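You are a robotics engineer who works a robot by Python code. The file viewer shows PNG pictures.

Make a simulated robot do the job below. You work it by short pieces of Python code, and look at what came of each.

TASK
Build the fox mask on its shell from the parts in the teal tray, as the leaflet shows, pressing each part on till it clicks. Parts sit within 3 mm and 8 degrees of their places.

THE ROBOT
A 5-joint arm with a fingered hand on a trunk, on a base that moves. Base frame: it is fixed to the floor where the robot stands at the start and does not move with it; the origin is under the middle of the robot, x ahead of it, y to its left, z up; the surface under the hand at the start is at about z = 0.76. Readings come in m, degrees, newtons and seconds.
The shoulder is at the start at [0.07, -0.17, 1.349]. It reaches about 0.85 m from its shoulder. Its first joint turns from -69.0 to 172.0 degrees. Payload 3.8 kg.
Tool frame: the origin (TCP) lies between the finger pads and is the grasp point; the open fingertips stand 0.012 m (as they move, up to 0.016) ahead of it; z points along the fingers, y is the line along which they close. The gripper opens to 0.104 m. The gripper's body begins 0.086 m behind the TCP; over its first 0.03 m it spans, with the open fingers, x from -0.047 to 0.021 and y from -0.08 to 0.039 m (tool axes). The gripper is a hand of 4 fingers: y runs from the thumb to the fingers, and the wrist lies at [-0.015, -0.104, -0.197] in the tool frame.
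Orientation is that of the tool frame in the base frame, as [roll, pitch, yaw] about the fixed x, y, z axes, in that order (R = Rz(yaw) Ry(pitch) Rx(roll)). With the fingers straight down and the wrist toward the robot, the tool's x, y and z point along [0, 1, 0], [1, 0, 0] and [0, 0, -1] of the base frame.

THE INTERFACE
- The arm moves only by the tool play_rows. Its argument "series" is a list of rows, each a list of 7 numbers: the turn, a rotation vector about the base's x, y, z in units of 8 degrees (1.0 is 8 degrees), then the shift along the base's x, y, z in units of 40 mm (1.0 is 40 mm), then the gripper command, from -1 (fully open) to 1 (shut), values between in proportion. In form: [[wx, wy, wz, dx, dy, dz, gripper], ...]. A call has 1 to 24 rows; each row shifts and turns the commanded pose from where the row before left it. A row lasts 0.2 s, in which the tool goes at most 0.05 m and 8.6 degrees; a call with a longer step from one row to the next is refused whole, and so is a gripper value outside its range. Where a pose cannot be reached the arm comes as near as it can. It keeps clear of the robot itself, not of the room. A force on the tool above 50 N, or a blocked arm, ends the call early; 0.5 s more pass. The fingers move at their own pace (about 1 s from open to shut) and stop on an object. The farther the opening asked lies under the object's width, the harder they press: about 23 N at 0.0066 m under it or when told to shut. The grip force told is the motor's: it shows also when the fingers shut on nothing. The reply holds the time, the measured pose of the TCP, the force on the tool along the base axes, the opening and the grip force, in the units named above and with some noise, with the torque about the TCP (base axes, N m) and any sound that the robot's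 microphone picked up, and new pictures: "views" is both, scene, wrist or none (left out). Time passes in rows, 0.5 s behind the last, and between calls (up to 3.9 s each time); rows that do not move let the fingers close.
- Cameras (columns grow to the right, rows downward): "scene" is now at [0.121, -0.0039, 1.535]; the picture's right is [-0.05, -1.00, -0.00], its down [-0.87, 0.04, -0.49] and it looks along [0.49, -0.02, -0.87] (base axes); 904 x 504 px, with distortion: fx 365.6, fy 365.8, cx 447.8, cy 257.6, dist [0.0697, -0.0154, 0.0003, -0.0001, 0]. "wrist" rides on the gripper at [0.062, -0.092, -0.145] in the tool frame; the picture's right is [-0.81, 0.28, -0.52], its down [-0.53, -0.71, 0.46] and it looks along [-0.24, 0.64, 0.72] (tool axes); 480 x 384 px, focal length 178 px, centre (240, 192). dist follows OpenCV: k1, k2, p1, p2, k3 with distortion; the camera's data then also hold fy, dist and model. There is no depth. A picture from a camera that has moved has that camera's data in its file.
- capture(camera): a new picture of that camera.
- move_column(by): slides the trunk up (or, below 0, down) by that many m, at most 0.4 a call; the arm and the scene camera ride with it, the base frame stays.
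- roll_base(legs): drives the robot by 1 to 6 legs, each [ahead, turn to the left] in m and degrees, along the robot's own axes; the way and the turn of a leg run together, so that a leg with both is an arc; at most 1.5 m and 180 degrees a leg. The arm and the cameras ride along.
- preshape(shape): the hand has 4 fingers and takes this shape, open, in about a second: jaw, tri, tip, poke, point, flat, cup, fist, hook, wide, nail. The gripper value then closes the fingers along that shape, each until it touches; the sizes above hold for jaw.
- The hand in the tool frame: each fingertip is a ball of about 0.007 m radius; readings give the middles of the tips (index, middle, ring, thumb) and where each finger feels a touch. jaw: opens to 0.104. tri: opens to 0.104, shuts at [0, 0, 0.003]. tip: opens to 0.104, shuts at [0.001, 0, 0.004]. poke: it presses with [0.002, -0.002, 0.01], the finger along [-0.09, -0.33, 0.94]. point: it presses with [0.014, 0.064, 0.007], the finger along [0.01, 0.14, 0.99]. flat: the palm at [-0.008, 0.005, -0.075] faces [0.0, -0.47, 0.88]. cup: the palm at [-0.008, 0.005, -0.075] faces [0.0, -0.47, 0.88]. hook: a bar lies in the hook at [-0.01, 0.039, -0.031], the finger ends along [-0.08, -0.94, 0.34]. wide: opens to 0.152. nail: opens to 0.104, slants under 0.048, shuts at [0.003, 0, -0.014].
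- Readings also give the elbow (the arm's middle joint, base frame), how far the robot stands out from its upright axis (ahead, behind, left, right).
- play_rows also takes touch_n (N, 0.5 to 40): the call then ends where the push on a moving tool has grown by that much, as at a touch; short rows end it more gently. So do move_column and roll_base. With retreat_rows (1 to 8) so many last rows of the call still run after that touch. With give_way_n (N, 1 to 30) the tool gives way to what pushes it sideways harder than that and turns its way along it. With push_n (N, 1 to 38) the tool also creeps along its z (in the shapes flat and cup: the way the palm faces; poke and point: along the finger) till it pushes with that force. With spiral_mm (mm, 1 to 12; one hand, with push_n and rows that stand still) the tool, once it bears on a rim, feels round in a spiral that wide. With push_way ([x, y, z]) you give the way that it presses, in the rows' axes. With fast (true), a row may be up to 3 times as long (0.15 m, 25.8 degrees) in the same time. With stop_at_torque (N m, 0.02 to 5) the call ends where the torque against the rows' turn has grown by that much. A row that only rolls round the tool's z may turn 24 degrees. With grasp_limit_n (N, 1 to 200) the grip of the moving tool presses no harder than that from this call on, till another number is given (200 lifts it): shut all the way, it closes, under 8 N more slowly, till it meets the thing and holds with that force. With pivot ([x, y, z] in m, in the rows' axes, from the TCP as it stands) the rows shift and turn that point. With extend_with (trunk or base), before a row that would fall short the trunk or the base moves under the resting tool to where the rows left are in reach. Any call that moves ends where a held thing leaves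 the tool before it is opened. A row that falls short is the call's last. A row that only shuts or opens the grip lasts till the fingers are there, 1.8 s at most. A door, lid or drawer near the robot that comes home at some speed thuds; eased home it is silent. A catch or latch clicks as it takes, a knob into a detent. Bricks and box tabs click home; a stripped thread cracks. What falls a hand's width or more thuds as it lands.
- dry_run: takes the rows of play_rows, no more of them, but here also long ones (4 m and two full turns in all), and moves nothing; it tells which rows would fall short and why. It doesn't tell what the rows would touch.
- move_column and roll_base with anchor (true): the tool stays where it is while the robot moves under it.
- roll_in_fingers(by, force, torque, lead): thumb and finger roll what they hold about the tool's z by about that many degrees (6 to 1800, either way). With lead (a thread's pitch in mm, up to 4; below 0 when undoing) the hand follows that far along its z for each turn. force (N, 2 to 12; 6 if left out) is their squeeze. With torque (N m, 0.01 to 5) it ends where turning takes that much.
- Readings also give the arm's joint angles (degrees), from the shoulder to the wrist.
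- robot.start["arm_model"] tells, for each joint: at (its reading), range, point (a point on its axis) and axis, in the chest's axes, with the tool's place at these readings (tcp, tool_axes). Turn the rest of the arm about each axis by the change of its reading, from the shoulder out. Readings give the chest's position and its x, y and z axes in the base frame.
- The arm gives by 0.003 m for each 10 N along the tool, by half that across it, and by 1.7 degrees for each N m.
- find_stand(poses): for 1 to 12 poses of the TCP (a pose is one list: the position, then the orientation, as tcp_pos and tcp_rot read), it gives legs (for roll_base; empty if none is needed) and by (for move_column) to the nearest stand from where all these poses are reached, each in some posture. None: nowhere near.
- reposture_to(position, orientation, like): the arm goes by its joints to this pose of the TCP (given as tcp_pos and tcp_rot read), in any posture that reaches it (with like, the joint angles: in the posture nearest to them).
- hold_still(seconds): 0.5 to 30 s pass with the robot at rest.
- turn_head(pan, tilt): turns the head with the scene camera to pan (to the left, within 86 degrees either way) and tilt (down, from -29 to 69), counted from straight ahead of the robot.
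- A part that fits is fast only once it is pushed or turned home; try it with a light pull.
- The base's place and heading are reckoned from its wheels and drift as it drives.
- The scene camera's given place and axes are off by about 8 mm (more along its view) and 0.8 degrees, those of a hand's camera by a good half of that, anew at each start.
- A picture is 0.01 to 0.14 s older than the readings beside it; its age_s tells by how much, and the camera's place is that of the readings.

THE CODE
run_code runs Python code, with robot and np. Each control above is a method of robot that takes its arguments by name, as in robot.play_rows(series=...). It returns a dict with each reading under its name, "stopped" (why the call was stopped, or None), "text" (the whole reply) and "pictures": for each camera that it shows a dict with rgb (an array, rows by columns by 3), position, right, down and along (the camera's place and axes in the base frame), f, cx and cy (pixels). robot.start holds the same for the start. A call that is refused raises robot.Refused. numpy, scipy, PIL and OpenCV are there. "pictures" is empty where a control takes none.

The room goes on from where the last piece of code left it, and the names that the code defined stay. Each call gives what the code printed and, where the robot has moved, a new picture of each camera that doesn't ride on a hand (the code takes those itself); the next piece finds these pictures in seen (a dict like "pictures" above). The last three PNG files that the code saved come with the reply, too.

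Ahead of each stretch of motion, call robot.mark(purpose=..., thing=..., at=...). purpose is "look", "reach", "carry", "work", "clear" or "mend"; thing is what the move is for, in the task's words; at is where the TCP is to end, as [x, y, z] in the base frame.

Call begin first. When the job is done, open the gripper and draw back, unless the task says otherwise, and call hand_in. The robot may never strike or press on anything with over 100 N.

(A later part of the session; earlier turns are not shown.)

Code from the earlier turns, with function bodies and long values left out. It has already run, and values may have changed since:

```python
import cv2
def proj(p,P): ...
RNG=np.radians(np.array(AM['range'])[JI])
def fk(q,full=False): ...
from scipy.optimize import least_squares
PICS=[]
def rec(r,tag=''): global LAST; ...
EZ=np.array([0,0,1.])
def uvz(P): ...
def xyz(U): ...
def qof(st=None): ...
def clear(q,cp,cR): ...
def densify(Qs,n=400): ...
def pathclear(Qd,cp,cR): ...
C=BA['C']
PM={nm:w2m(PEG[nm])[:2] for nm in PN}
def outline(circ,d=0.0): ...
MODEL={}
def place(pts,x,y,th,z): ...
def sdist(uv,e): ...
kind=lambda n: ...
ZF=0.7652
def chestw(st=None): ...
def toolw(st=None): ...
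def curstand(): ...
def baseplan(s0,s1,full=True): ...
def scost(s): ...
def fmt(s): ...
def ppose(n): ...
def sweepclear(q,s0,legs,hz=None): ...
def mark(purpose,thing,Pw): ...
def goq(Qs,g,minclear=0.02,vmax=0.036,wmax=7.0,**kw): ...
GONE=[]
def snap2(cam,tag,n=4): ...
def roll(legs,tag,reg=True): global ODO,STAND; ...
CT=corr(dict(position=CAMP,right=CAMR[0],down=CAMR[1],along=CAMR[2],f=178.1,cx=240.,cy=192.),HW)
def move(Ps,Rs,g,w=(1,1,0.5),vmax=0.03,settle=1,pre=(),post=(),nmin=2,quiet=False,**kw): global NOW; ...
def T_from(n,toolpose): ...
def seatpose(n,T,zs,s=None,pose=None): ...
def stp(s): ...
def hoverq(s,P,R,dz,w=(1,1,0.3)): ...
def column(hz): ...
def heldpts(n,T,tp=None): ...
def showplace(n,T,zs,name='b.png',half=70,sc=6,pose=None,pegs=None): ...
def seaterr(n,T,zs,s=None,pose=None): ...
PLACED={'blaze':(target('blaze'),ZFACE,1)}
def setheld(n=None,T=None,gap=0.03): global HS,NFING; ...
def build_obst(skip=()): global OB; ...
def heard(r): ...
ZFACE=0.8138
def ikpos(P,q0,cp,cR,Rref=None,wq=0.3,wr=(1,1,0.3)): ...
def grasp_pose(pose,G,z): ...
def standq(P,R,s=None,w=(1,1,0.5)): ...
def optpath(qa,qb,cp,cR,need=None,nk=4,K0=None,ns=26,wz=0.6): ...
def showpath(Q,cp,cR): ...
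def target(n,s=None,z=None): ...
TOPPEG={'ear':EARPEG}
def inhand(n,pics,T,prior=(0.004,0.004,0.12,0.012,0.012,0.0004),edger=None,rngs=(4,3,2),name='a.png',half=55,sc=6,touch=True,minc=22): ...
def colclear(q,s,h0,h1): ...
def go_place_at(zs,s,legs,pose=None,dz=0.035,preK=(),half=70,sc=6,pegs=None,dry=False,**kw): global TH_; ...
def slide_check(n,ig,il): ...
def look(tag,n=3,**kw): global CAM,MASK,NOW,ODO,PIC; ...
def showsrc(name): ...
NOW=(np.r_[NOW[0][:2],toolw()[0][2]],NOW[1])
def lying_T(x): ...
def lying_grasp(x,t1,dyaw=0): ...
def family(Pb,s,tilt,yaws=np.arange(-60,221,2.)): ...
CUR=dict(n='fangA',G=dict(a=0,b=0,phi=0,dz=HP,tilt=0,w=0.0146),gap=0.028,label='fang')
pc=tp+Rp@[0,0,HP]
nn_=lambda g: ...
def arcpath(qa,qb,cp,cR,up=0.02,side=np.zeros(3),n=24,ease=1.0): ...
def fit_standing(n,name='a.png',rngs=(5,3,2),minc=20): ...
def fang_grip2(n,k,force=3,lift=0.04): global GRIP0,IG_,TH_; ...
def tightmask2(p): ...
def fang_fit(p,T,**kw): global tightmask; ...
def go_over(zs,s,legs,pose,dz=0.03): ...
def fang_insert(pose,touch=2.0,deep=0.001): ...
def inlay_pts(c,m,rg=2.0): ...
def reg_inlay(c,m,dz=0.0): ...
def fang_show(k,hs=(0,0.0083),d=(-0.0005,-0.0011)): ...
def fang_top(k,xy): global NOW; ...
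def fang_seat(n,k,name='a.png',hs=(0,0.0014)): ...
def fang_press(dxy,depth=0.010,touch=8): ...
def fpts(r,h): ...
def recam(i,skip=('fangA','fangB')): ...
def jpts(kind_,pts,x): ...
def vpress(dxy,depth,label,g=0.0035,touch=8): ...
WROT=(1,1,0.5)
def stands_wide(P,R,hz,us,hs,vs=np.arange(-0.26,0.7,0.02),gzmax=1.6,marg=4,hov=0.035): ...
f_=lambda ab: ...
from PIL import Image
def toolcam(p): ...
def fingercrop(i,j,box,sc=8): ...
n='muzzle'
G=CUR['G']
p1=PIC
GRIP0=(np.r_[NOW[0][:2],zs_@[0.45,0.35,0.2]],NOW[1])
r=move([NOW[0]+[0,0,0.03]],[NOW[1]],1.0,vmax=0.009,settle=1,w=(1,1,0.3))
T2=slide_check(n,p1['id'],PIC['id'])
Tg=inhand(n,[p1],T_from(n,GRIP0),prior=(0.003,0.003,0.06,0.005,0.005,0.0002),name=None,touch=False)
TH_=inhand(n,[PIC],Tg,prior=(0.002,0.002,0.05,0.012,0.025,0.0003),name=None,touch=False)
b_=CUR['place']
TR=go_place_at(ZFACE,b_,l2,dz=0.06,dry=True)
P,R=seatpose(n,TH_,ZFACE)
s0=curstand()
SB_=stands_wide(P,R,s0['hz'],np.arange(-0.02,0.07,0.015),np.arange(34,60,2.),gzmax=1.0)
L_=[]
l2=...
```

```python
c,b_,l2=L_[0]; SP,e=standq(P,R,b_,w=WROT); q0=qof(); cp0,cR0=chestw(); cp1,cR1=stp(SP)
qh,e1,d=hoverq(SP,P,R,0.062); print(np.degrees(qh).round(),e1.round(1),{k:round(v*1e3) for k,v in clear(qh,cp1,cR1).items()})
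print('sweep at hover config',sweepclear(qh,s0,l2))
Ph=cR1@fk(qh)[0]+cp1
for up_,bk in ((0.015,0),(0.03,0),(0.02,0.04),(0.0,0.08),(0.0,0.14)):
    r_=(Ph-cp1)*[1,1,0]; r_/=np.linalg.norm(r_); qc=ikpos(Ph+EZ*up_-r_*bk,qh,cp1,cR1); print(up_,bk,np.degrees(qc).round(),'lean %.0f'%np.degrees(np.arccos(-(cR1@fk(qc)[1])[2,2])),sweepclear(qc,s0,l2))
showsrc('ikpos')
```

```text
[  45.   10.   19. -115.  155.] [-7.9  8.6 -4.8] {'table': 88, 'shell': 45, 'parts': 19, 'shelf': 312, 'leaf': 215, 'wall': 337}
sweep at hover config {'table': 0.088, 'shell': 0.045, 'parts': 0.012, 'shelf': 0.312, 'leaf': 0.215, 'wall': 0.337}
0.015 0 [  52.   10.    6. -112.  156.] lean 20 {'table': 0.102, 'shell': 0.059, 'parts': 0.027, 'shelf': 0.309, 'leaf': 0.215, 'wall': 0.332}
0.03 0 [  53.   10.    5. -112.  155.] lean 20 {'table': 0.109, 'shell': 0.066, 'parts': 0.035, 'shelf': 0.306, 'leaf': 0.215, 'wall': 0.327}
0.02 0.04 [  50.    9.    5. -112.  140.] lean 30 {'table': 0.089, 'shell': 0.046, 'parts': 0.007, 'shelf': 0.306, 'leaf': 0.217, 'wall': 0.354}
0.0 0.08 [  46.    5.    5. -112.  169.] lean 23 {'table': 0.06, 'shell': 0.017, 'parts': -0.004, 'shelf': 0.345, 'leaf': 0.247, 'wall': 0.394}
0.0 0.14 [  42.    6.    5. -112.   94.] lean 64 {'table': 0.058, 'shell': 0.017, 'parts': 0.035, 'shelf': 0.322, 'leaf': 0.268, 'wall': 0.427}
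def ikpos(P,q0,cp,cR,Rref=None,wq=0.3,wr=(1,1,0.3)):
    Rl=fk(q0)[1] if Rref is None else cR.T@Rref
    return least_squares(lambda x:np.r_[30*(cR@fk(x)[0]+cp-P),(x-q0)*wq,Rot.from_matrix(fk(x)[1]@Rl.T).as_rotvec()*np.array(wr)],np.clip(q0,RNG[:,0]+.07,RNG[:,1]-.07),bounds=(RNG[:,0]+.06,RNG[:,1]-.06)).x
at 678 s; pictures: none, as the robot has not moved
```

```python
for hz_ in (1.48,):
    SB_=stands_wide(P,R,hz_,np.arange(-0.02,0.06,0.01),np.arange(30,64,2.),gzmax=1.0)
    L_=[]
    for b in SB_:
        qd=np.degrees(b['q'])
        if qd[2]<28 or qd[3]<-108 or qd[1]<3: continue
        c2,l2=baseplan(s0,b); L_.append((c2+scost(b),b,l2))
    L_.sort(key=lambda a:a[0])
    for c,b,l2 in L_[:8]:
        qh,e1,d=hoverq(b,P,R,0.065); print(round(c,2),fmt(b),np.round(l2,2).tolist(),'| hover',np.degrees(qh).round(),e1.round(0),round(sweepclear(qh,dict(s0,hz=hz_),l2)['parts']*1e3))
```

```text
0.89 u 0.050 v 0.400 h 42 hz 1.48 gz 0.30 gxy 0.61 q [  23.    8.   42. -104.  153.] [[0.29, 6.01], [0.19, -32.34]] | hover [   7.   10.   83. -115.  143.] [10. -8. 12.] 9
0.89 u 0.050 v 0.363 h 44 hz 1.48 gz 0.47 gxy 0.70 q [ 31.   8.  28. -98. 154.] [[0.24, 6.01], [0.2, -30.34]] | hover [  36.    8.   29. -115.  155.] [-8.  8. -3.] 11
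0.91 u 0.040 v 0.398 h 42 hz 1.48 gz 0.36 gxy 0.63 q [  25.    9.   38. -102.  152.] [[0.28, 9.01], [0.2, -35.34]] | hover [  37.   10.   24. -115.  154.] [-10.  11.  -5.] 13
0.95 u 0.030 v 0.398 h 42 hz 1.48 gz 0.45 gxy 0.70 q [  28.   10.   35. -101.  151.] [[0.27, 12.01], [0.21, -38.34]] | hover [  11.   11.   77. -115.  142.] [ 8. -6. 12.] 11
0.96 u 0.030 v 0.433 h 40 hz 1.48 gz 0.36 gxy 0.68 q [  21.   10.   45. -104.  150.] [[0.31, 12.01], [0.2, -40.34]] | hover [   7.   12.   83. -115.  139.] [ 8. -7. 13.] 13
0.96 u 0.040 v 0.435 h 40 hz 1.48 gz 0.32 gxy 0.67 q [  19.   10.   48. -106.  150.] [[0.33, 9.01], [0.19, -37.34]] | hover [   5.   12.   86. -115.  140.] [ 9. -7. 13.] 12
0.97 u 0.050 v 0.438 h 40 hz 1.48 gz 0.29 gxy 0.68 q [  17.    9.   52. -107.  151.] [[0.29, 9.01], [0.23, -37.34]] | hover [   3.   11.   88. -115.  140.] [10. -8. 13.] 9
0.99 u 0.020 v 0.433 h 40 hz 1.48 gz 0.41 gxy 0.70 q [  23.   11.   41. -103.  149.] [[0.3, 15.01], [0.22, -43.34]] | hover [   8.   13.   80. -115.  139.] [ 8. -6. 13.] 13
at 678 s; pictures: none, as the robot has not moved
```

```python
SB_=stands_wide(P,R,s0['hz'],[0.02,0.025,0.03,0.035],np.arange(42,48,1.),gzmax=1.0)
for b in SB_: print(fmt(b),np.degrees(hoverq(b,P,R,0.028)[0]).round(),hoverq(b,P,R,0.028)[1].round(1))
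b_=min(SB_,key=lambda b:abs(b['u']-0.03)*100+abs(b['h']-45)*0.3); c2,l2=baseplan(s0,b_); print(fmt(b_),l2)
qc=hoverq(b_,P,R,0.028)[0]; HZC=s0['hz']+0.045
K,cl=optpath(q0,qc,cp0,cR0,need=dict(table=0.035,shelf=0.045,parts=0.03,shell=0.03),nk=4); print(cl); showpath([q0]+K,cp0,cR0)
print(np.degrees(K[::3]).round())
print('trunk',colclear(qc,s0,s0['hz'],HZC)); print('sweep',sweepclear(qc,s0,l2,HZC)); print('down',colclear(qc,b_,HZC,b_['hz']))
```

```text
u 0.020 v 0.376 h 42 hz 1.44 gz 0.29 gxy 0.63 q [  28.   10.   43. -110.  151.] [  35.   10.   34. -115.  152.] [-4.9  5.6 -3.2]
u 0.020 v 0.358 h 43 hz 1.44 gz 0.33 gxy 0.66 q [  31.    9.   38. -107.  152.] [  32.   10.   41. -115.  152.] [-2.3  2.6 -0.8]
u 0.020 v 0.342 h 44 hz 1.44 gz 0.44 gxy 0.78 q [  35.    9.   31. -104.  153.] [  30.   10.   45. -114.  152.] [-0.1 -0.1  1.2]
u 0.025 v 0.376 h 42 hz 1.44 gz 0.27 gxy 0.62 q [  27.    9.   45. -111.  151.] [  35.   10.   32. -115.  153.] [-5.7  6.5 -3.8]
u 0.025 v 0.357 h 43 hz 1.44 gz 0.30 gxy 0.62 q [  30.    9.   39. -108.  152.] [  33.    9.   38. -115.  153.] [-3.3  3.6 -1.6]
u 0.025 v 0.340 h 44 hz 1.44 gz 0.38 gxy 0.70 q [  34.    9.   32. -105.  153.] [  30.    9.   46. -115.  152.] [-0.1 -0.   1.1]
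u 0.025 v 0.326 h 45 hz 1.44 gz 0.60 gxy 1.05 q [  38.    9.   24. -102.  154.] [  32.    9.   42. -113.  153.] [-0.2 -0.1  1.4]
u 0.030 v 0.357 h 43 hz 1.44 gz 0.27 gxy 0.60 q [  29.    9.   41. -109.  153.] [  34.    9.   36. -115.  154.] [-4.2  4.6 -2.3]
u 0.030 v 0.339 h 44 hz 1.44 gz 0.34 gxy 0.64 q [  33.    8.   34. -106.  153.] [  31.    9.   44. -115.  153.] [-0.8  0.8  0.5]
u 0.030 v 0.324 h 45 hz 1.44 gz 0.51 gxy 0.89 q [  38.    8.   26. -102.  154.] [  32.    9.   42. -113.  153.] [-0.1 -0.1  1.2]
u 0.035 v 0.358 h 43 hz 1.44 gz 0.25 gxy 0.58 q [  28.    8.   43. -110.  153.] [  35.    9.   33. -115.  154.] [-5.1  5.5 -2.9]
u 0.035 v 0.339 h 44 hz 1.44 gz 0.30 gxy 0.60 q [  32.    8.   36. -107.  154.] [  32.    8.   41. -115.  154.] [-2.   2.  -0.4]
u 0.035 v 0.322 h 45 hz 1.44 gz 0.44 gxy 0.77 q [  37.    8.   28. -103.  155.] [  32.    8.   43. -114.  154.] [-0.1 -0.1  1.1]
u 0.030 v 0.324 h 45 hz 1.44 gz 0.51 gxy 0.89 q [  38.    8.   26. -102.  154.] [[0.23678740300077855, 9.01], [0.16632171732835663, -32.336519992972605]]
{'table': 0.013, 'shell': 0.088, 'parts': 0.087, 'shelf': 0.068, 'leaf': 0.094, 'wall': 0.212}
    [0.642 0.004 0.827] lean 7 {'table': 13}
    [0.677 0.1   0.836] lean 13 {'table': 22}
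    [0.686 0.163 0.852] lean 14 {'table': 36}
    [0.667 0.208 0.856] lean 10 {'table': 41}
    [0.641 0.243 0.859] lean 3 {'table': 43}
    [0.609 0.268 0.858] lean 4 {'table': 41}
    [0.553 0.292 0.855] lean 7 {'table': 38}
    [0.469 0.314 0.855] lean 6 {'table': 38}
    [0.346 0.334 0.865] lean 8 {}
    [0.299 0.338 0.874] lean 9 {}
[[ -36.   50.   56.   -2.   68.]
 [ -22.   49.   57.  -22.   67.]
 [ -10.   46.   57.  -38.   69.]
 [  -1.   42.   56.  -52.   78.]
 [   7.   38.   53.  -63.   91.]
 [  14.   34.   50.  -74.  107.]
 [  21.   28.   48.  -87.  124.]
 [  27.   20.   45. -100.  139.]
 [  32.    9.   42. -113.  153.]]
trunk {'table': 0.062, 'shell': 0.108, 'parts': 0.158, 'shelf': 0.324, 'leaf': 0.398, 'wall': 0.561}
sweep {'table': 0.107, 'shell': 0.064, 'parts': 0.024, 'shelf': 0.304, 'leaf': 0.251, 'wall': 0.357}
down {'table': 0.062, 'shell': 0.019, 'parts': 0.003, 'shelf': 0.304, 'leaf': 0.229, 'wall': 0.357}
at 678 s; pictures: none, as the robot has not moved
```

```python
b_=stands_wide(P,R,s0['hz'],[0.028],[44.5],gzmax=1.0)[0]; c2,l2=baseplan(s0,b_); print(fmt(b_),l2); CUR['place']=b_
qc=hoverq(b_,P,R,0.026)[0]; HZC=s0['hz']+0.046
K,cl=optpath(q0,qc,cp0,cR0,need=dict(table=0.035,shelf=0.045,parts=0.03,shell=0.03),nk=4); sw=sweepclear(qc,s0,l2,HZC); print(cl,sw); assert sw['parts']>0.018
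mark('carry','muzzle',P)
r=goq(K,1.0,minclear=0.010,vmax=0.034); print(r['finger_gap'],r.get('touch')); assert not r['stopped'] and r['finger_gap']>0.081
column(HZC); look('muzzle_carry',3,parts=False) if False else None
pc=snap2('wrist','muzzle_carry',3); T2=inhand(n,[pc],TH_,prior=(0.002,0.002,0.05,0.02,0.04,0.001),half=80,sc=5,touch=False); print(((T2[1]-TH_[1])*1e3).round(1),LAST['finger_gap'],curstand()['hz'],uvz(toolw()[0]))
```

```text
u 0.028 v 0.332 h 44 hz 1.44 gz 0.43 gxy 0.76 q [  36.    9.   30. -104.  154.] [[0.2570254840952712, 9.01], [0.15382666953204963, -32.836519992972605]]
{'table': 0.013, 'shell': 0.095, 'parts': 0.108, 'shelf': 0.046, 'leaf': 0.14, 'wall': 0.161} {'table': 0.106, 'shell': 0.063, 'parts': 0.023, 'shelf': 0.304, 'leaf': 0.251, 'wall': 0.357}
Traceback (most recent call last):
  File "code363", line 5, in <module>
    r=goq(K,1.0,minclear=0.010,vmax=0.034); print(r['finger_gap'],r.get('touch')); assert not r['stopped'] and r['finger_gap']>0.081
  File "code44", line 8, in goq
    if minclear is not None and min(c.values())<minclear: raise Exception(f'clearance {c}')
                                                          ^^^^^^^^^^^^^^^^^^^^^^^^^^^^^^^^^
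Exception: clearance {'table': 0.008, 'shell': 0.096, 'parts': 0.107, 'shelf': 0.045, 'leaf': 0.139, 'wall': 0.157}
at 678 s; pictures: none, as the robot has not moved
```

```python
from scipy.interpolate import CubicSpline
def guidepath(qa,qb,cp,cR,via,nk=9,wl=1.0,wp=25):
    Pa,Pb=[cR@fk(q)[0]+cp for q in(qa,qb)]; W=np.vstack([Pa]+[xyz(np.array(v)) for v in via]+[Pb]); s=np.r_[0,np.cumsum(np.linalg.norm(np.diff(W,axis=0),axis=1))]; s/=s[-1]
    t=np.linspace(0,1,nk+2); Pt=CubicSpline(s,W,bc_type='natural')(t)[1:-1]; K0=qa+(qb-qa)*t[1:-1,None]
    def f(x):
        K=x.reshape(-1,5); F=[fk(q) for q in K]; A=np.vstack([qa,K,qb])
        dP=np.array([cR@p+cp for p,_ in F])-Pt
        return np.r_[(dP*[wp*0.4,wp*0.4,wp*2]).ravel(),np.array([(cR@R_i)[:2,2] for _,R_i in F]).ravel()*wl,np.diff(A,axis=0).ravel()*0.7,np.diff(A,2,axis=0).ravel()*2]
    lo=np.tile(RNG[:,0]+.03,nk); hi=np.tile(RNG[:,1]-.03,nk); x=least_squares(f,np.clip(K0.ravel(),lo+1e-3,hi-1e-3),bounds=(lo,hi),max_nfev=60).x
    return list(x.reshape(-1,5))+[qb]
K=guidepath(q0,qc,cp0,cR0,[(0.632,0.05,0.852),(0.58,0.17,0.868),(0.47,0.28,0.872)])
print(np.degrees(K).round()); Qd=list(densify([q0]+K,33)); showpath(Qd,cp0,cR0); print(pathclear(Qd,cp0,cR0))
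```

```text
[[ -42.   55.   68.  -11.   78.]
 [ -39.   55.   77.  -27.   86.]
 [ -32.   50.   83.  -44.   93.]
 [ -22.   44.   85.  -60.   99.]
 [ -11.   37.   84.  -76.  106.]
 [  -0.   30.   80.  -89.  115.]
 [   9.   25.   73. -100.  124.]
 [  18.   19.   64. -107.  134.]
 [  25.   14.   54. -111.  144.]
 [  31.    9.   43. -113.  153.]]
    [0.642 0.004 0.827] lean 7 {'table': 13}
    [0.639 0.062 0.851] lean 8 {'table': 38}
    [0.618 0.118 0.867] lean 6 {}
    [0.585 0.165 0.868] lean 4 {}
    [0.548 0.212 0.869] lean 5 {}
    [0.503 0.256 0.871] lean 7 {}
    [0.448 0.291 0.872] lean 8 {}
    [0.38  0.318 0.872] lean 8 {}
    [0.3   0.334 0.872] lean 10 {}
    [0.3   0.334 0.872] lean 10 {}
{'table': 0.013, 'shell': 0.099, 'parts': 0.119, 'shelf': 0.065, 'leaf': 0.181, 'wall': 0.26}
at 678 s; pictures: none, as the robot has not moved
```

```python
mark('carry','muzzle',P)
r=goq(K,1.0,minclear=0.010,vmax=0.032); print(r['finger_gap'],r.get('touch')); assert not r['stopped'] and r['finger_gap']>0.081
column(HZC)
pc=snap2('wrist','muzzle_carry',3); T2=inhand(n,[pc],TH_,prior=(0.002,0.002,0.05,0.02,0.04,0.001),half=80,sc=5,touch=False); print(((T2[1]-TH_[1])*1e3).round(1),LAST['finger_gap'],curstand()['hz'],uvz(toolw()[0]))
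print(sweepclear(qof(),curstand(),l2))
```

```text
err mm [ 0.2 -1.6 -0.1] deg [0.09 0.05 0.18] dq [-0.6  0.1  1.5 -0.8 -0.3] rows 24 
0.0831 [[-0.0001, 0.0427, 0.0064], None, None, [-0.0012, -0.0437, 0.0036]]
column 0.046 
inhand d [0.09 0.15 0.87 0.38 1.75 0.16] sd [0.18 0.3  0.68 0.85 0.75 0.25] n [160] res [0.13] touch None pegs 0
[ 0.7  0.3 -0.3] 0.0831 1.4837 [0.3007 0.3335 0.9171]
{'table': 0.107, 'shell': 0.064, 'parts': 0.024, 'shelf': 0.303, 'leaf': 0.251, 'wall': 0.357}
at 684 s; pictures: scene, a.png
```

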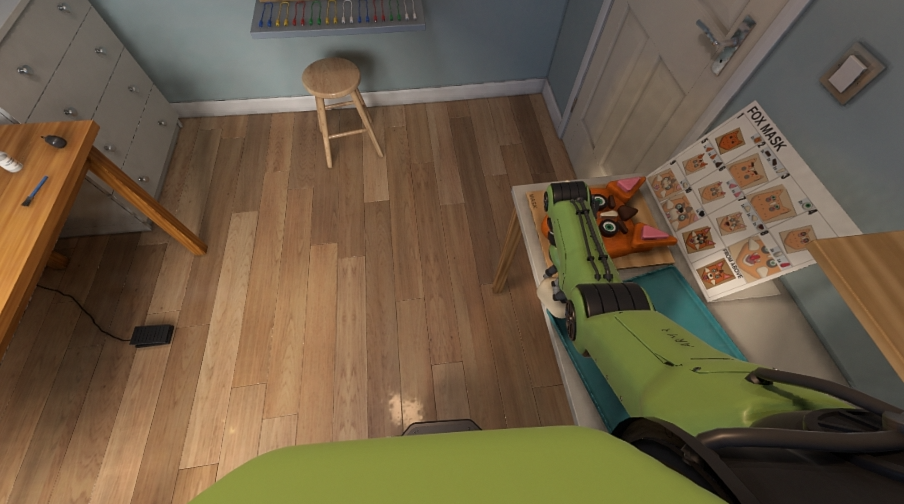

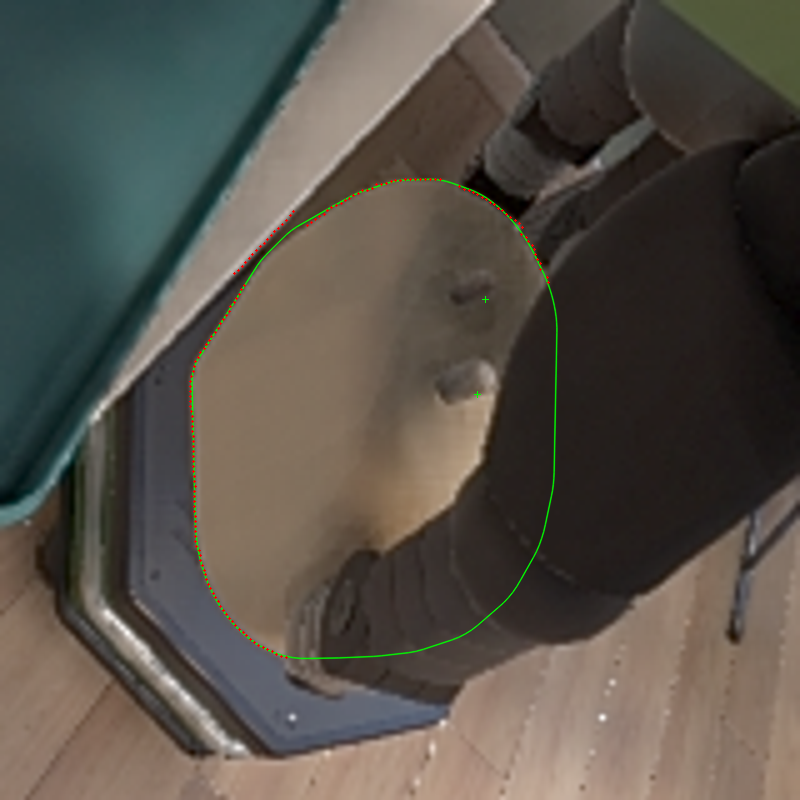

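```python
c2,l2=baseplan(curstand(),b_); print(l2)
r,p=roll(l2,'muzzle_place'); print(r['finger_gap'],r.get('touch'),[r['fingertips'][j] for j in(0,3)],heard(r)); assert not r['stopped']
look('muzzle_over',5,parts=False); print(curstand(),uvz(NOW[0]))
showplace(n,TH_,ZFACE,half=110,sc=5); seaterr(n,TH_,ZFACE)
Image.fromarray(PIC['rgb']).resize((1440,1152),Image.LANCZOS).save('b.png')
```

```text
[[0.26213722845180615, 9.01], [0.14920165558994497, -32.836519992972605]]
scene reg n 122 e 0.06 shift mm 2.2 0.1 deg 0.18 | stand u 0.026 v 0.334 h 44.6
0.0831 [[0.0006, 0.0428, 0.0052], None, None, [-0.0013, -0.043, 0.0037]] [[0.0002, 0.0469, 0.005], [-0.0008, -0.0471, 0.0028]] 
reg 224 x [-1.51 -2.63  0.32 -0.    0.01  0.13] parts 0 leaf 6 pegs 1 res [0.09, 0.04]
shell reg 224 x [ 0.89 -0.48 -0.15  0.09  0.03  0.74] ['ringA', 'ringB', 'browA', 'browB', 'blaze', 'tri', 'cheekA', 'cheekB', 'pinkA'] leaf 6 pegs 0 res [0.29, 0.22]
{'u': np.float64(0.02684933887714634), 'v': np.float64(0.3294007228452497), 'h': np.float64(44.78671884712659), 'hz': np.float64(1.4835), 'q': array([ 0.5358,  0.1553,  0.7837, -1.9932,  2.6634])} [0.4615 0.5845 0.9192]
seat error mm (up,left,z) [-2.62 -0.45 73.64] deg (about up,left,z) [-0.   0.1  1.5]
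at 688 s; pictures: scene, b.png
```

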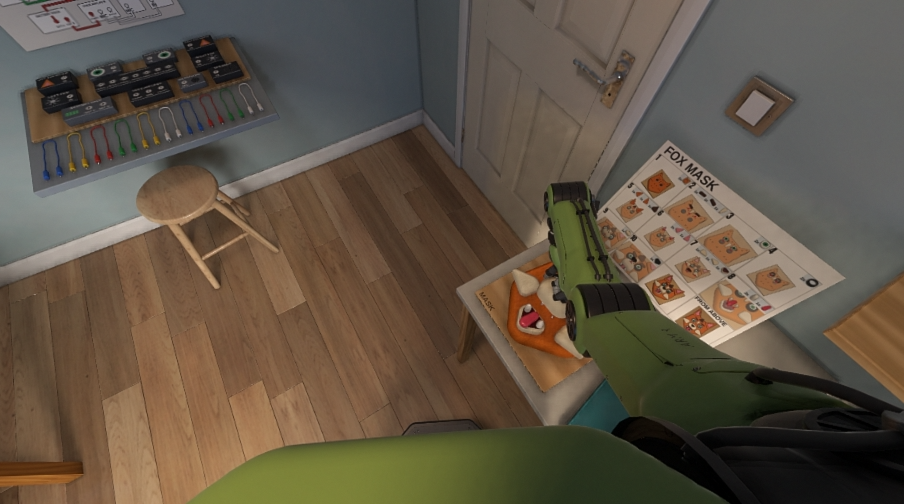

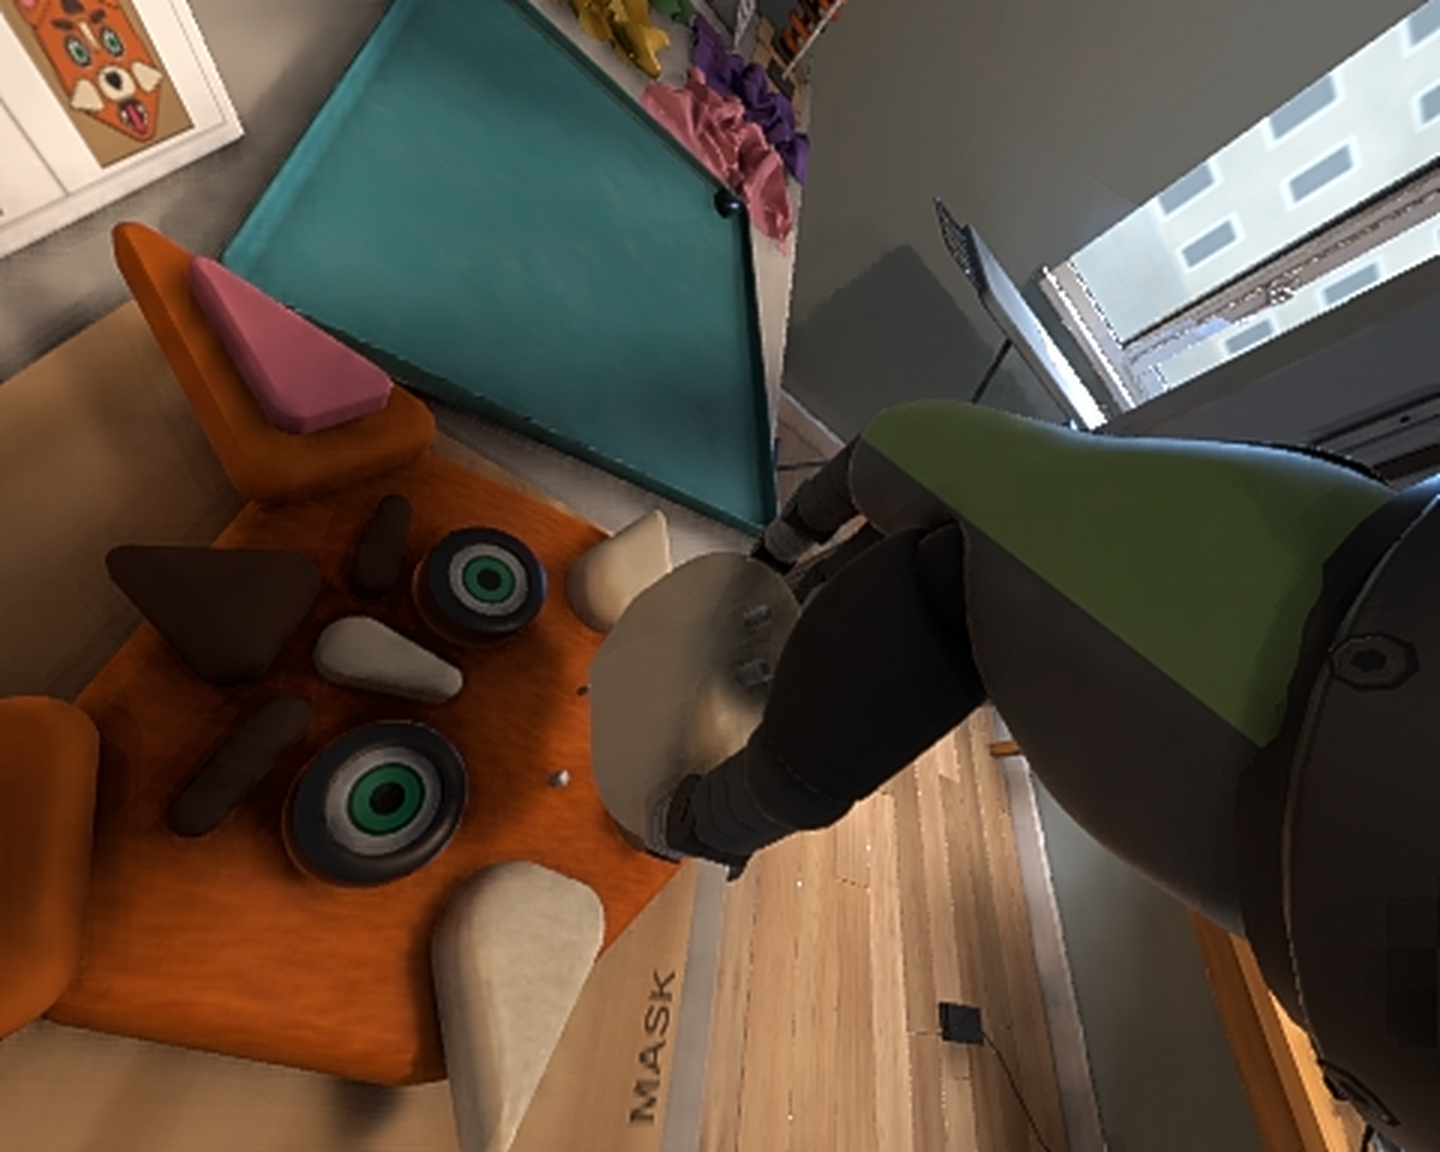

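```python
showsrc('showplace'); showsrc('reg_shell'); showsrc('seaterr'); showsrc('seatway'); showsrc('inhand')
print({k:np.round(np.array(PM[k])*1e3,1) for k in('muzL','muzR')}); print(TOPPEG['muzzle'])
showplace(n,TH_,ZFACE,half=110,sc=6)
```

```text
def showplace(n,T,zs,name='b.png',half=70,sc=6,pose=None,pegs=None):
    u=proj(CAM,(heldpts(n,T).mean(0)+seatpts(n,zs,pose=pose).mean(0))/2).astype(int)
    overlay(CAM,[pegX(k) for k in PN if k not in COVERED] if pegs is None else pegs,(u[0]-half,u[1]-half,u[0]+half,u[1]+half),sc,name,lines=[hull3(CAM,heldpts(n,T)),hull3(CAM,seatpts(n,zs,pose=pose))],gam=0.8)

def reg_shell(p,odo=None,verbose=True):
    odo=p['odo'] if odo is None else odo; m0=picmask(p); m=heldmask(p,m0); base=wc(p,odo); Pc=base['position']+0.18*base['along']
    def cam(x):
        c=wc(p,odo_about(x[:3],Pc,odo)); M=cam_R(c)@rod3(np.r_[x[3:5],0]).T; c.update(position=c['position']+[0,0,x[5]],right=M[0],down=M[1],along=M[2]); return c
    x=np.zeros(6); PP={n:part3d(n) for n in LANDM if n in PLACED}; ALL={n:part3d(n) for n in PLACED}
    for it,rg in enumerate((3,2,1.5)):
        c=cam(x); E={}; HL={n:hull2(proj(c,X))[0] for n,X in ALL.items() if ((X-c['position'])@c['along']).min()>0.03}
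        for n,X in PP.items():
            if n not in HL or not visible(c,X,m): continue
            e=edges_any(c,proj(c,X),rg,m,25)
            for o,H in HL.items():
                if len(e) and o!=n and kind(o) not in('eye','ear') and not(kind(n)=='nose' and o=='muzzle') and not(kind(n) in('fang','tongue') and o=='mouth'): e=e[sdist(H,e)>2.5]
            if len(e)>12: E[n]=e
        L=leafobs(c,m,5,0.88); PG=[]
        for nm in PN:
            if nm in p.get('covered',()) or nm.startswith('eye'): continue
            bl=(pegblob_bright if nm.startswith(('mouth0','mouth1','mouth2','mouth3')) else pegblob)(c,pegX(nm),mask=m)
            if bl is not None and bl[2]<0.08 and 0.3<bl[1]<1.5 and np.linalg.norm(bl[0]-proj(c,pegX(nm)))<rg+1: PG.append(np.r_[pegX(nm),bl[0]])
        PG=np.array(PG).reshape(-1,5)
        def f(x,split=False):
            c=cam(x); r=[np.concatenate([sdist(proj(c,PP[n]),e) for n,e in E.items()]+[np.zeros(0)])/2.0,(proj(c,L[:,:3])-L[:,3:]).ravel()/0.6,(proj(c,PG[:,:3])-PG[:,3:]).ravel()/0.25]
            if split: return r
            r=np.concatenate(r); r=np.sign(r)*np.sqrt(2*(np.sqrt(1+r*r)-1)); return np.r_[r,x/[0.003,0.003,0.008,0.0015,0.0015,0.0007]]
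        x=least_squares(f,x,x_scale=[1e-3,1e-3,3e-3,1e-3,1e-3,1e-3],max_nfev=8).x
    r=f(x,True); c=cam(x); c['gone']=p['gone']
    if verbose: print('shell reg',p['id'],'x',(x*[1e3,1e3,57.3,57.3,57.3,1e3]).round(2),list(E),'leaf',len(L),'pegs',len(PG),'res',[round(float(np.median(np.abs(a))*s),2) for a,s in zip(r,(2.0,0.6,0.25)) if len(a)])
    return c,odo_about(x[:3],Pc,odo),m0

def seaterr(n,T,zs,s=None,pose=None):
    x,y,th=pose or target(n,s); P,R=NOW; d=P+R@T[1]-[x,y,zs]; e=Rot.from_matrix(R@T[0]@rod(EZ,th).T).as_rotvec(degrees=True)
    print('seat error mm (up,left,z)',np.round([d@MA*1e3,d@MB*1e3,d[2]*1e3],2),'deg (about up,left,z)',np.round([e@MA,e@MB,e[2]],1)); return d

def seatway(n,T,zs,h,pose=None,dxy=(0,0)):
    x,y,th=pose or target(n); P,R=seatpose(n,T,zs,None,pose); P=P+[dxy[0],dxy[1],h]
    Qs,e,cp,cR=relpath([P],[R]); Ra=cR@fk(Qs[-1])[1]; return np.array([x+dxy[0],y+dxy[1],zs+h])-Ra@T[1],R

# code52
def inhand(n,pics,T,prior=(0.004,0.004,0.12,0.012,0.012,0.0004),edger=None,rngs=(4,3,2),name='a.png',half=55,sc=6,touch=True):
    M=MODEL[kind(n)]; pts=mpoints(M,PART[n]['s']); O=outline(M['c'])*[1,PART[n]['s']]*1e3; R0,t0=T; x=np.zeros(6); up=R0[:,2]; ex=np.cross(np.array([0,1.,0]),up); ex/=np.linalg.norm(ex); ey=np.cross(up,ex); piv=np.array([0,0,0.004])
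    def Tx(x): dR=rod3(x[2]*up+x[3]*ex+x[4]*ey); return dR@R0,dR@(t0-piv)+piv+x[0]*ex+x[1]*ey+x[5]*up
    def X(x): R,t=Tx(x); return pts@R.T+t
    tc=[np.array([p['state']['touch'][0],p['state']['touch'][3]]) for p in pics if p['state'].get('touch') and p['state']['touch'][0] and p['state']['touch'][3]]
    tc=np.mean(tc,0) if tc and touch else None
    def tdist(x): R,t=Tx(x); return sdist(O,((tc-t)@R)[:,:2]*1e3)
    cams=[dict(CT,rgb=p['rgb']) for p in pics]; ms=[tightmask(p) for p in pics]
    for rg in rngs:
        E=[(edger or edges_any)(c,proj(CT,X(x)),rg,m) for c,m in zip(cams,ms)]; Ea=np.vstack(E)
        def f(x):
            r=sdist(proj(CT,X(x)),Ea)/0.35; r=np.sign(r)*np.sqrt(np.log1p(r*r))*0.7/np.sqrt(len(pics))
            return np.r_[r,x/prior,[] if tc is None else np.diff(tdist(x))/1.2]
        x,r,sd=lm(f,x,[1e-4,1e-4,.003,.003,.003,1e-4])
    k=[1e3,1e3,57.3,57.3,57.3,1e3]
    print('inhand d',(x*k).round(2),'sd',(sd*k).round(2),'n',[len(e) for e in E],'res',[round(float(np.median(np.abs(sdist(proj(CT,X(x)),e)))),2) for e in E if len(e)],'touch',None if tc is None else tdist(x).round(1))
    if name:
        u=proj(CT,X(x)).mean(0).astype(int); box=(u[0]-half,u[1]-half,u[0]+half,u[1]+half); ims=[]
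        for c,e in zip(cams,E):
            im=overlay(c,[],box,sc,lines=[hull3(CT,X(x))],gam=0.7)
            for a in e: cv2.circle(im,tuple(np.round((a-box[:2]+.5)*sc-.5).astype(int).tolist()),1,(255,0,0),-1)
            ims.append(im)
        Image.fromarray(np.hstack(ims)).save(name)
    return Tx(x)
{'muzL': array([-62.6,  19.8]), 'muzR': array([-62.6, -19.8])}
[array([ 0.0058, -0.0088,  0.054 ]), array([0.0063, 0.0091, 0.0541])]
at 688 s; pictures: b.png
```

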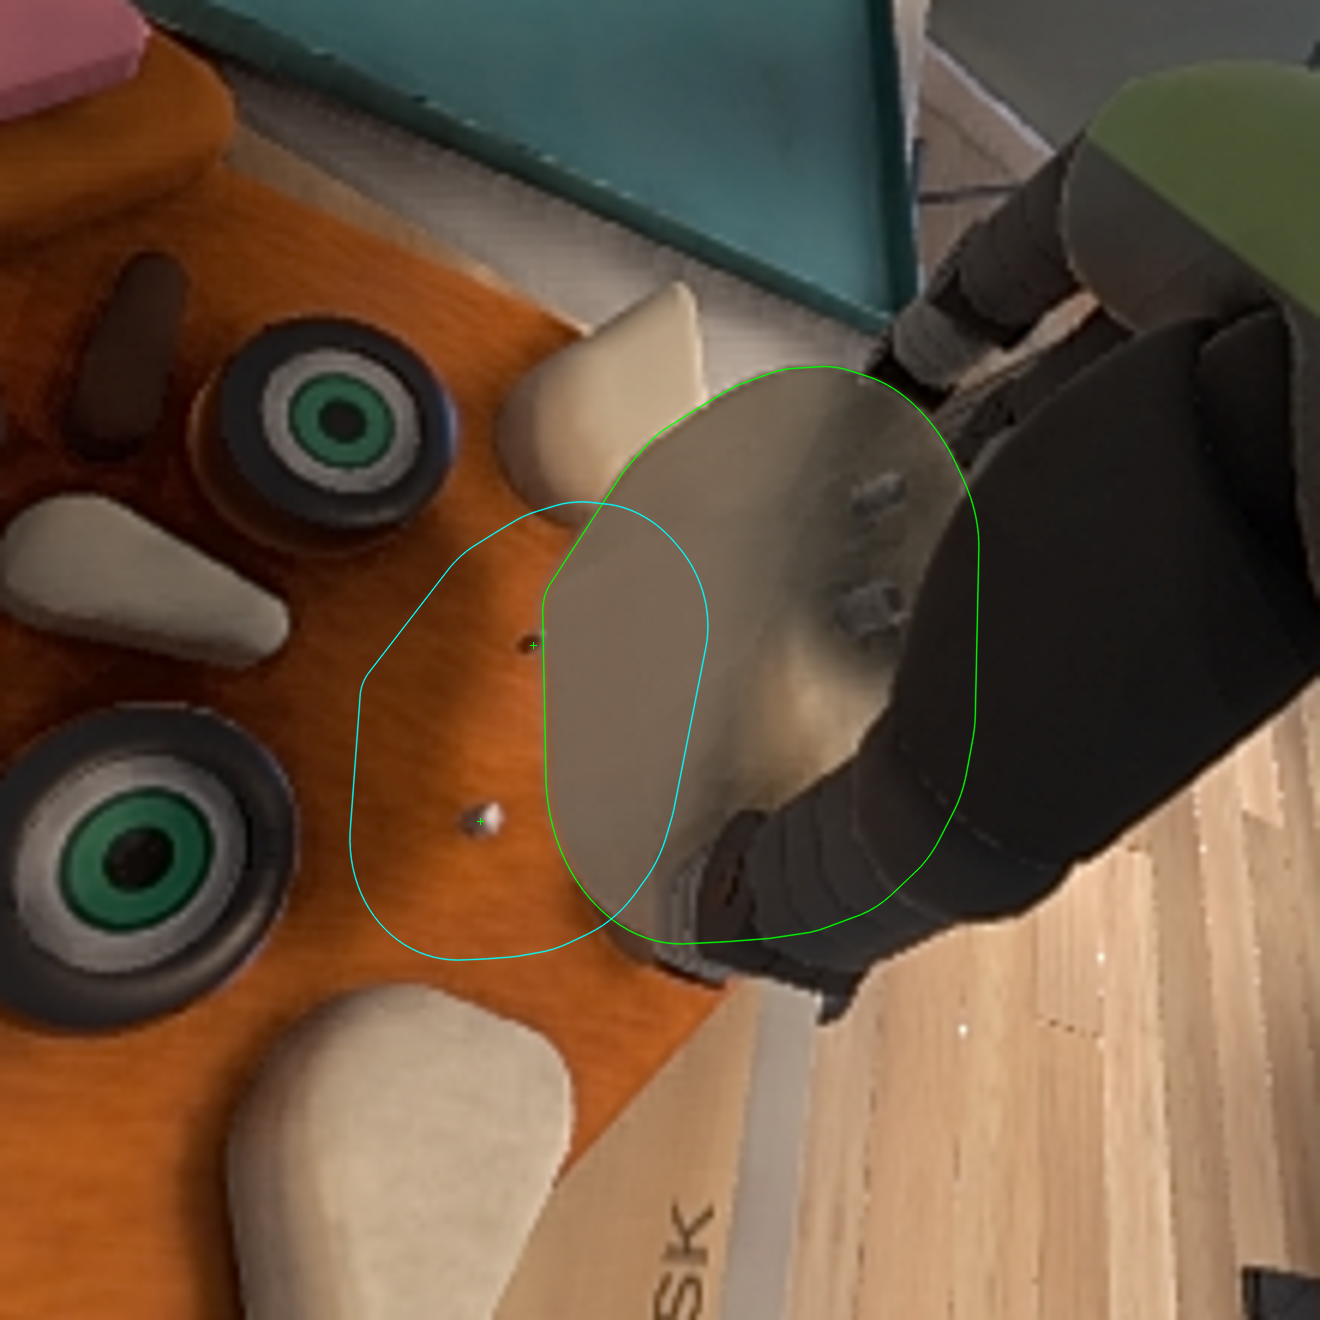

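```python
TP=np.array(TOPPEG['muzzle']); ims=[]
for i in (220,221,PIC['id']):
    box=(232,190,272,240); im=(255*(PICS[i]['rgb'][box[1]:box[3],box[0]:box[2]]/255.)**0.6).astype(np.uint8); im=cv2.resize(im,None,fx=14,fy=14,interpolation=cv2.INTER_CUBIC)
    for T,col in((Tg,(0,255,0)),(TH_,(255,0,0))):
        for X in TP:
            a,b=[tuple(np.round((proj(CT,T[0]@(X+[0,0,dz])+T[1])-box[:2]+.5)*14).astype(int).tolist()) for dz in(-0.0044,0.004)]; cv2.line(im,a,b,col,1); cv2.circle(im,b,3,col,-1)
    ims.append(im)
Image.fromarray(np.hstack(ims)).save('a.png')
for T in (Tg,TH_): seaterr(n,T,ZFACE)
```

```text
seat error mm (up,left,z) [-3.05 -0.27 74.15] deg (about up,left,z) [-0.4  1.7  1.3]
seat error mm (up,left,z) [-2.62 -0.45 73.64] deg (about up,left,z) [-0.   0.1  1.5]
at 688 s; pictures: a.png
```

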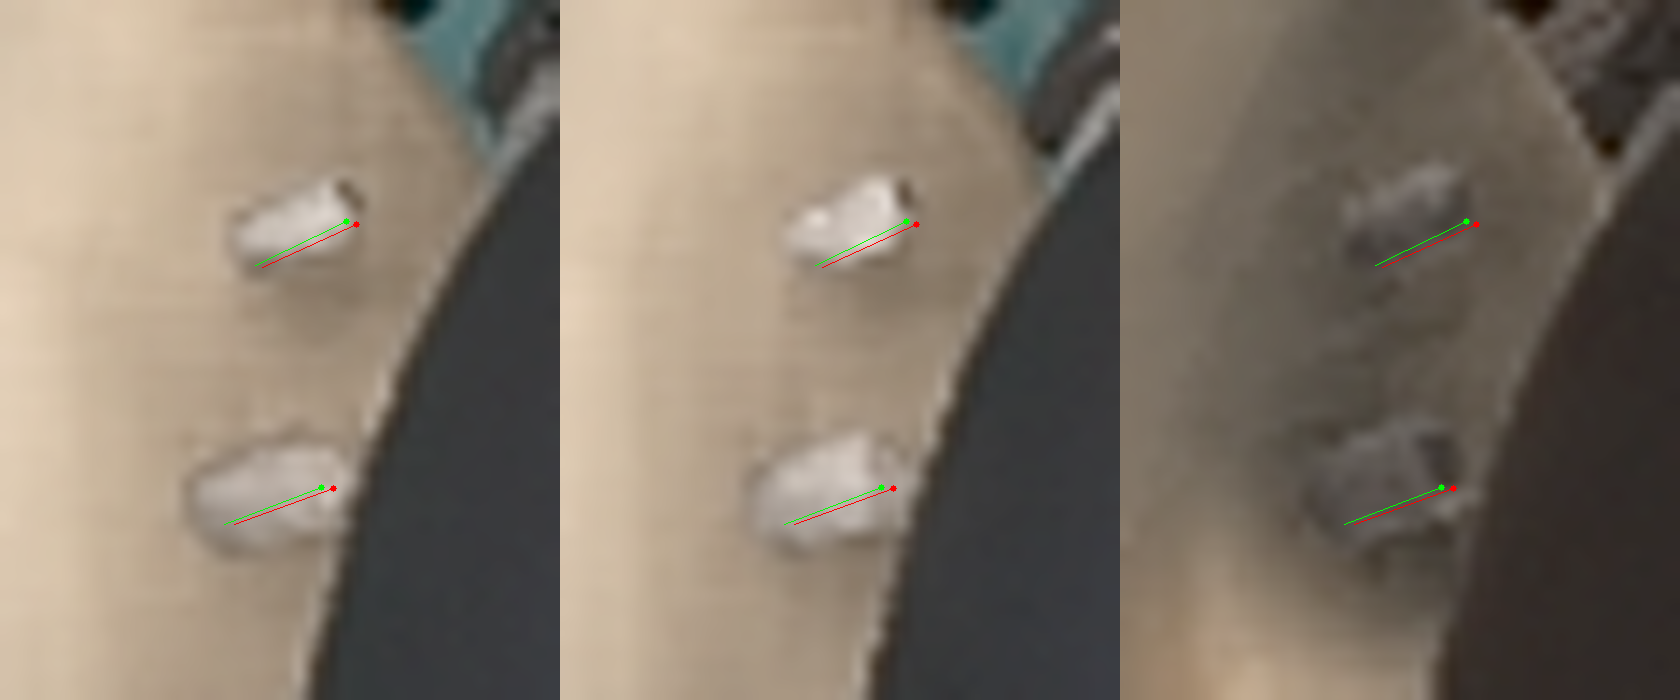

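```python
ims=[]
for i in (219,150,125,99):
    c=C[i]; X=place(TP,*ppose(n),ZF); u=proj(c,X).mean(0).astype(int); box=(u[0]-16,u[1]-20,u[0]+16,u[1]+20)
    im=(255*(PICS[i]['rgb'][box[1]:box[3],box[0]:box[2]]/255.)**0.6).astype(np.uint8); im=cv2.resize(im,None,fx=14,fy=14,interpolation=cv2.INTER_CUBIC)
    for x_ in X:
        a,b=[tuple(np.round((proj(c,x_+[0,0,dz])-box[:2]+.5)*14).astype(int).tolist()) for dz in(-0.0044,0.004)]; cv2.line(im,a,b,(0,255,0),1); cv2.circle(im,b,3,(0,255,0),-1)
    ims.append(im)
Image.fromarray(np.hstack(ims)).save('a.png')
```

```text
at 688 s; pictures: a.png
```

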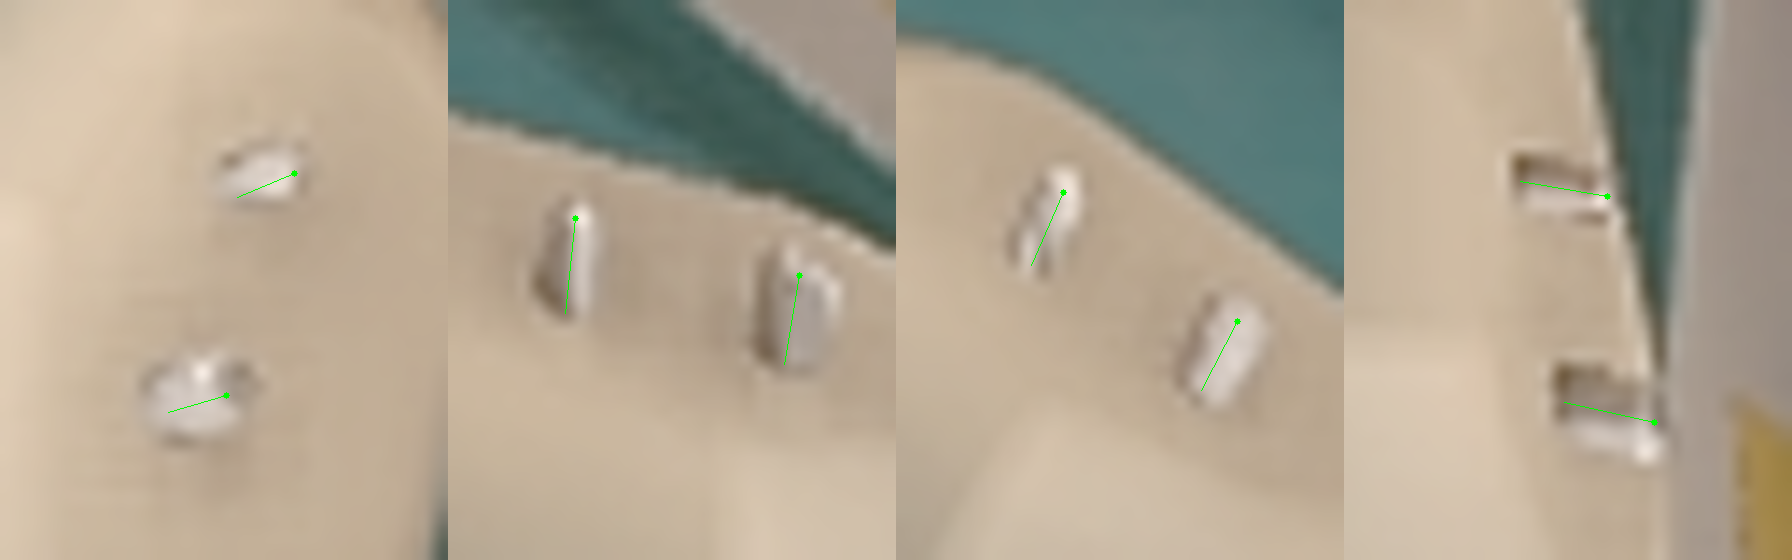

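```python
TH_=(Tg[0],Tg[1]+np.array([0.0001,0.0006,0.0005])); d=seaterr(n,TH_,ZFACE)
for k in ('mouth','tongue','fangA','fangB','cheekA','cheekB','ringA','ringB','blaze'):
    pose,z,s=PLACED[k]; Mk=MODEL[kind(k)]; O=place(np.c_[outline(Mk['c'])*[1,s],np.zeros(len(outline(Mk['c'])))],*pose,0)[:,:2]
    H=heldpts(n,TH_)[:,:2]; print(k,'top %.1f'%((z+Mk['h']-ZFACE)*1e3),'side gap %.1f'%(sdist(H*1e3,O*1e3).min()))
showsrc('column')
mark('carry','muzzle',seatpose(n,TH_,ZFACE)[0]); column(1.4386); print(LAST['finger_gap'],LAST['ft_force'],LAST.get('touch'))
look('muzzle_near',6,parts=False); showplace(n,TH_,ZFACE,half=110,sc=6); seaterr(n,TH_,ZFACE)
```

```text
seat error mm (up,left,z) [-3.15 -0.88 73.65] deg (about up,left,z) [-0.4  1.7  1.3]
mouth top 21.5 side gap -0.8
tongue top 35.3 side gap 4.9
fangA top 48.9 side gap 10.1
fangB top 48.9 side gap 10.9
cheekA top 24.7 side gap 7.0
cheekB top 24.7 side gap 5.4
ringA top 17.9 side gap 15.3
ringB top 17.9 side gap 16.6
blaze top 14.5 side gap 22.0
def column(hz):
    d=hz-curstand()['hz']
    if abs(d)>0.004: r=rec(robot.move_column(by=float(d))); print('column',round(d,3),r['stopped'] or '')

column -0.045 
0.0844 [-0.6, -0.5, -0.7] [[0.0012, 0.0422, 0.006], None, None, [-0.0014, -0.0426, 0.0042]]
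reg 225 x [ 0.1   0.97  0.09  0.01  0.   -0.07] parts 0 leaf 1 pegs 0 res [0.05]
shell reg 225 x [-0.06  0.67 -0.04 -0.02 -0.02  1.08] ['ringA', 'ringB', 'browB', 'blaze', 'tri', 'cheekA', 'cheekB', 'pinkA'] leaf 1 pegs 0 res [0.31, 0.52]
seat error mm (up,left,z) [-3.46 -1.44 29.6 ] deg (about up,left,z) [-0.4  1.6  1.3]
at 689 s; pictures: scene, b.png
```

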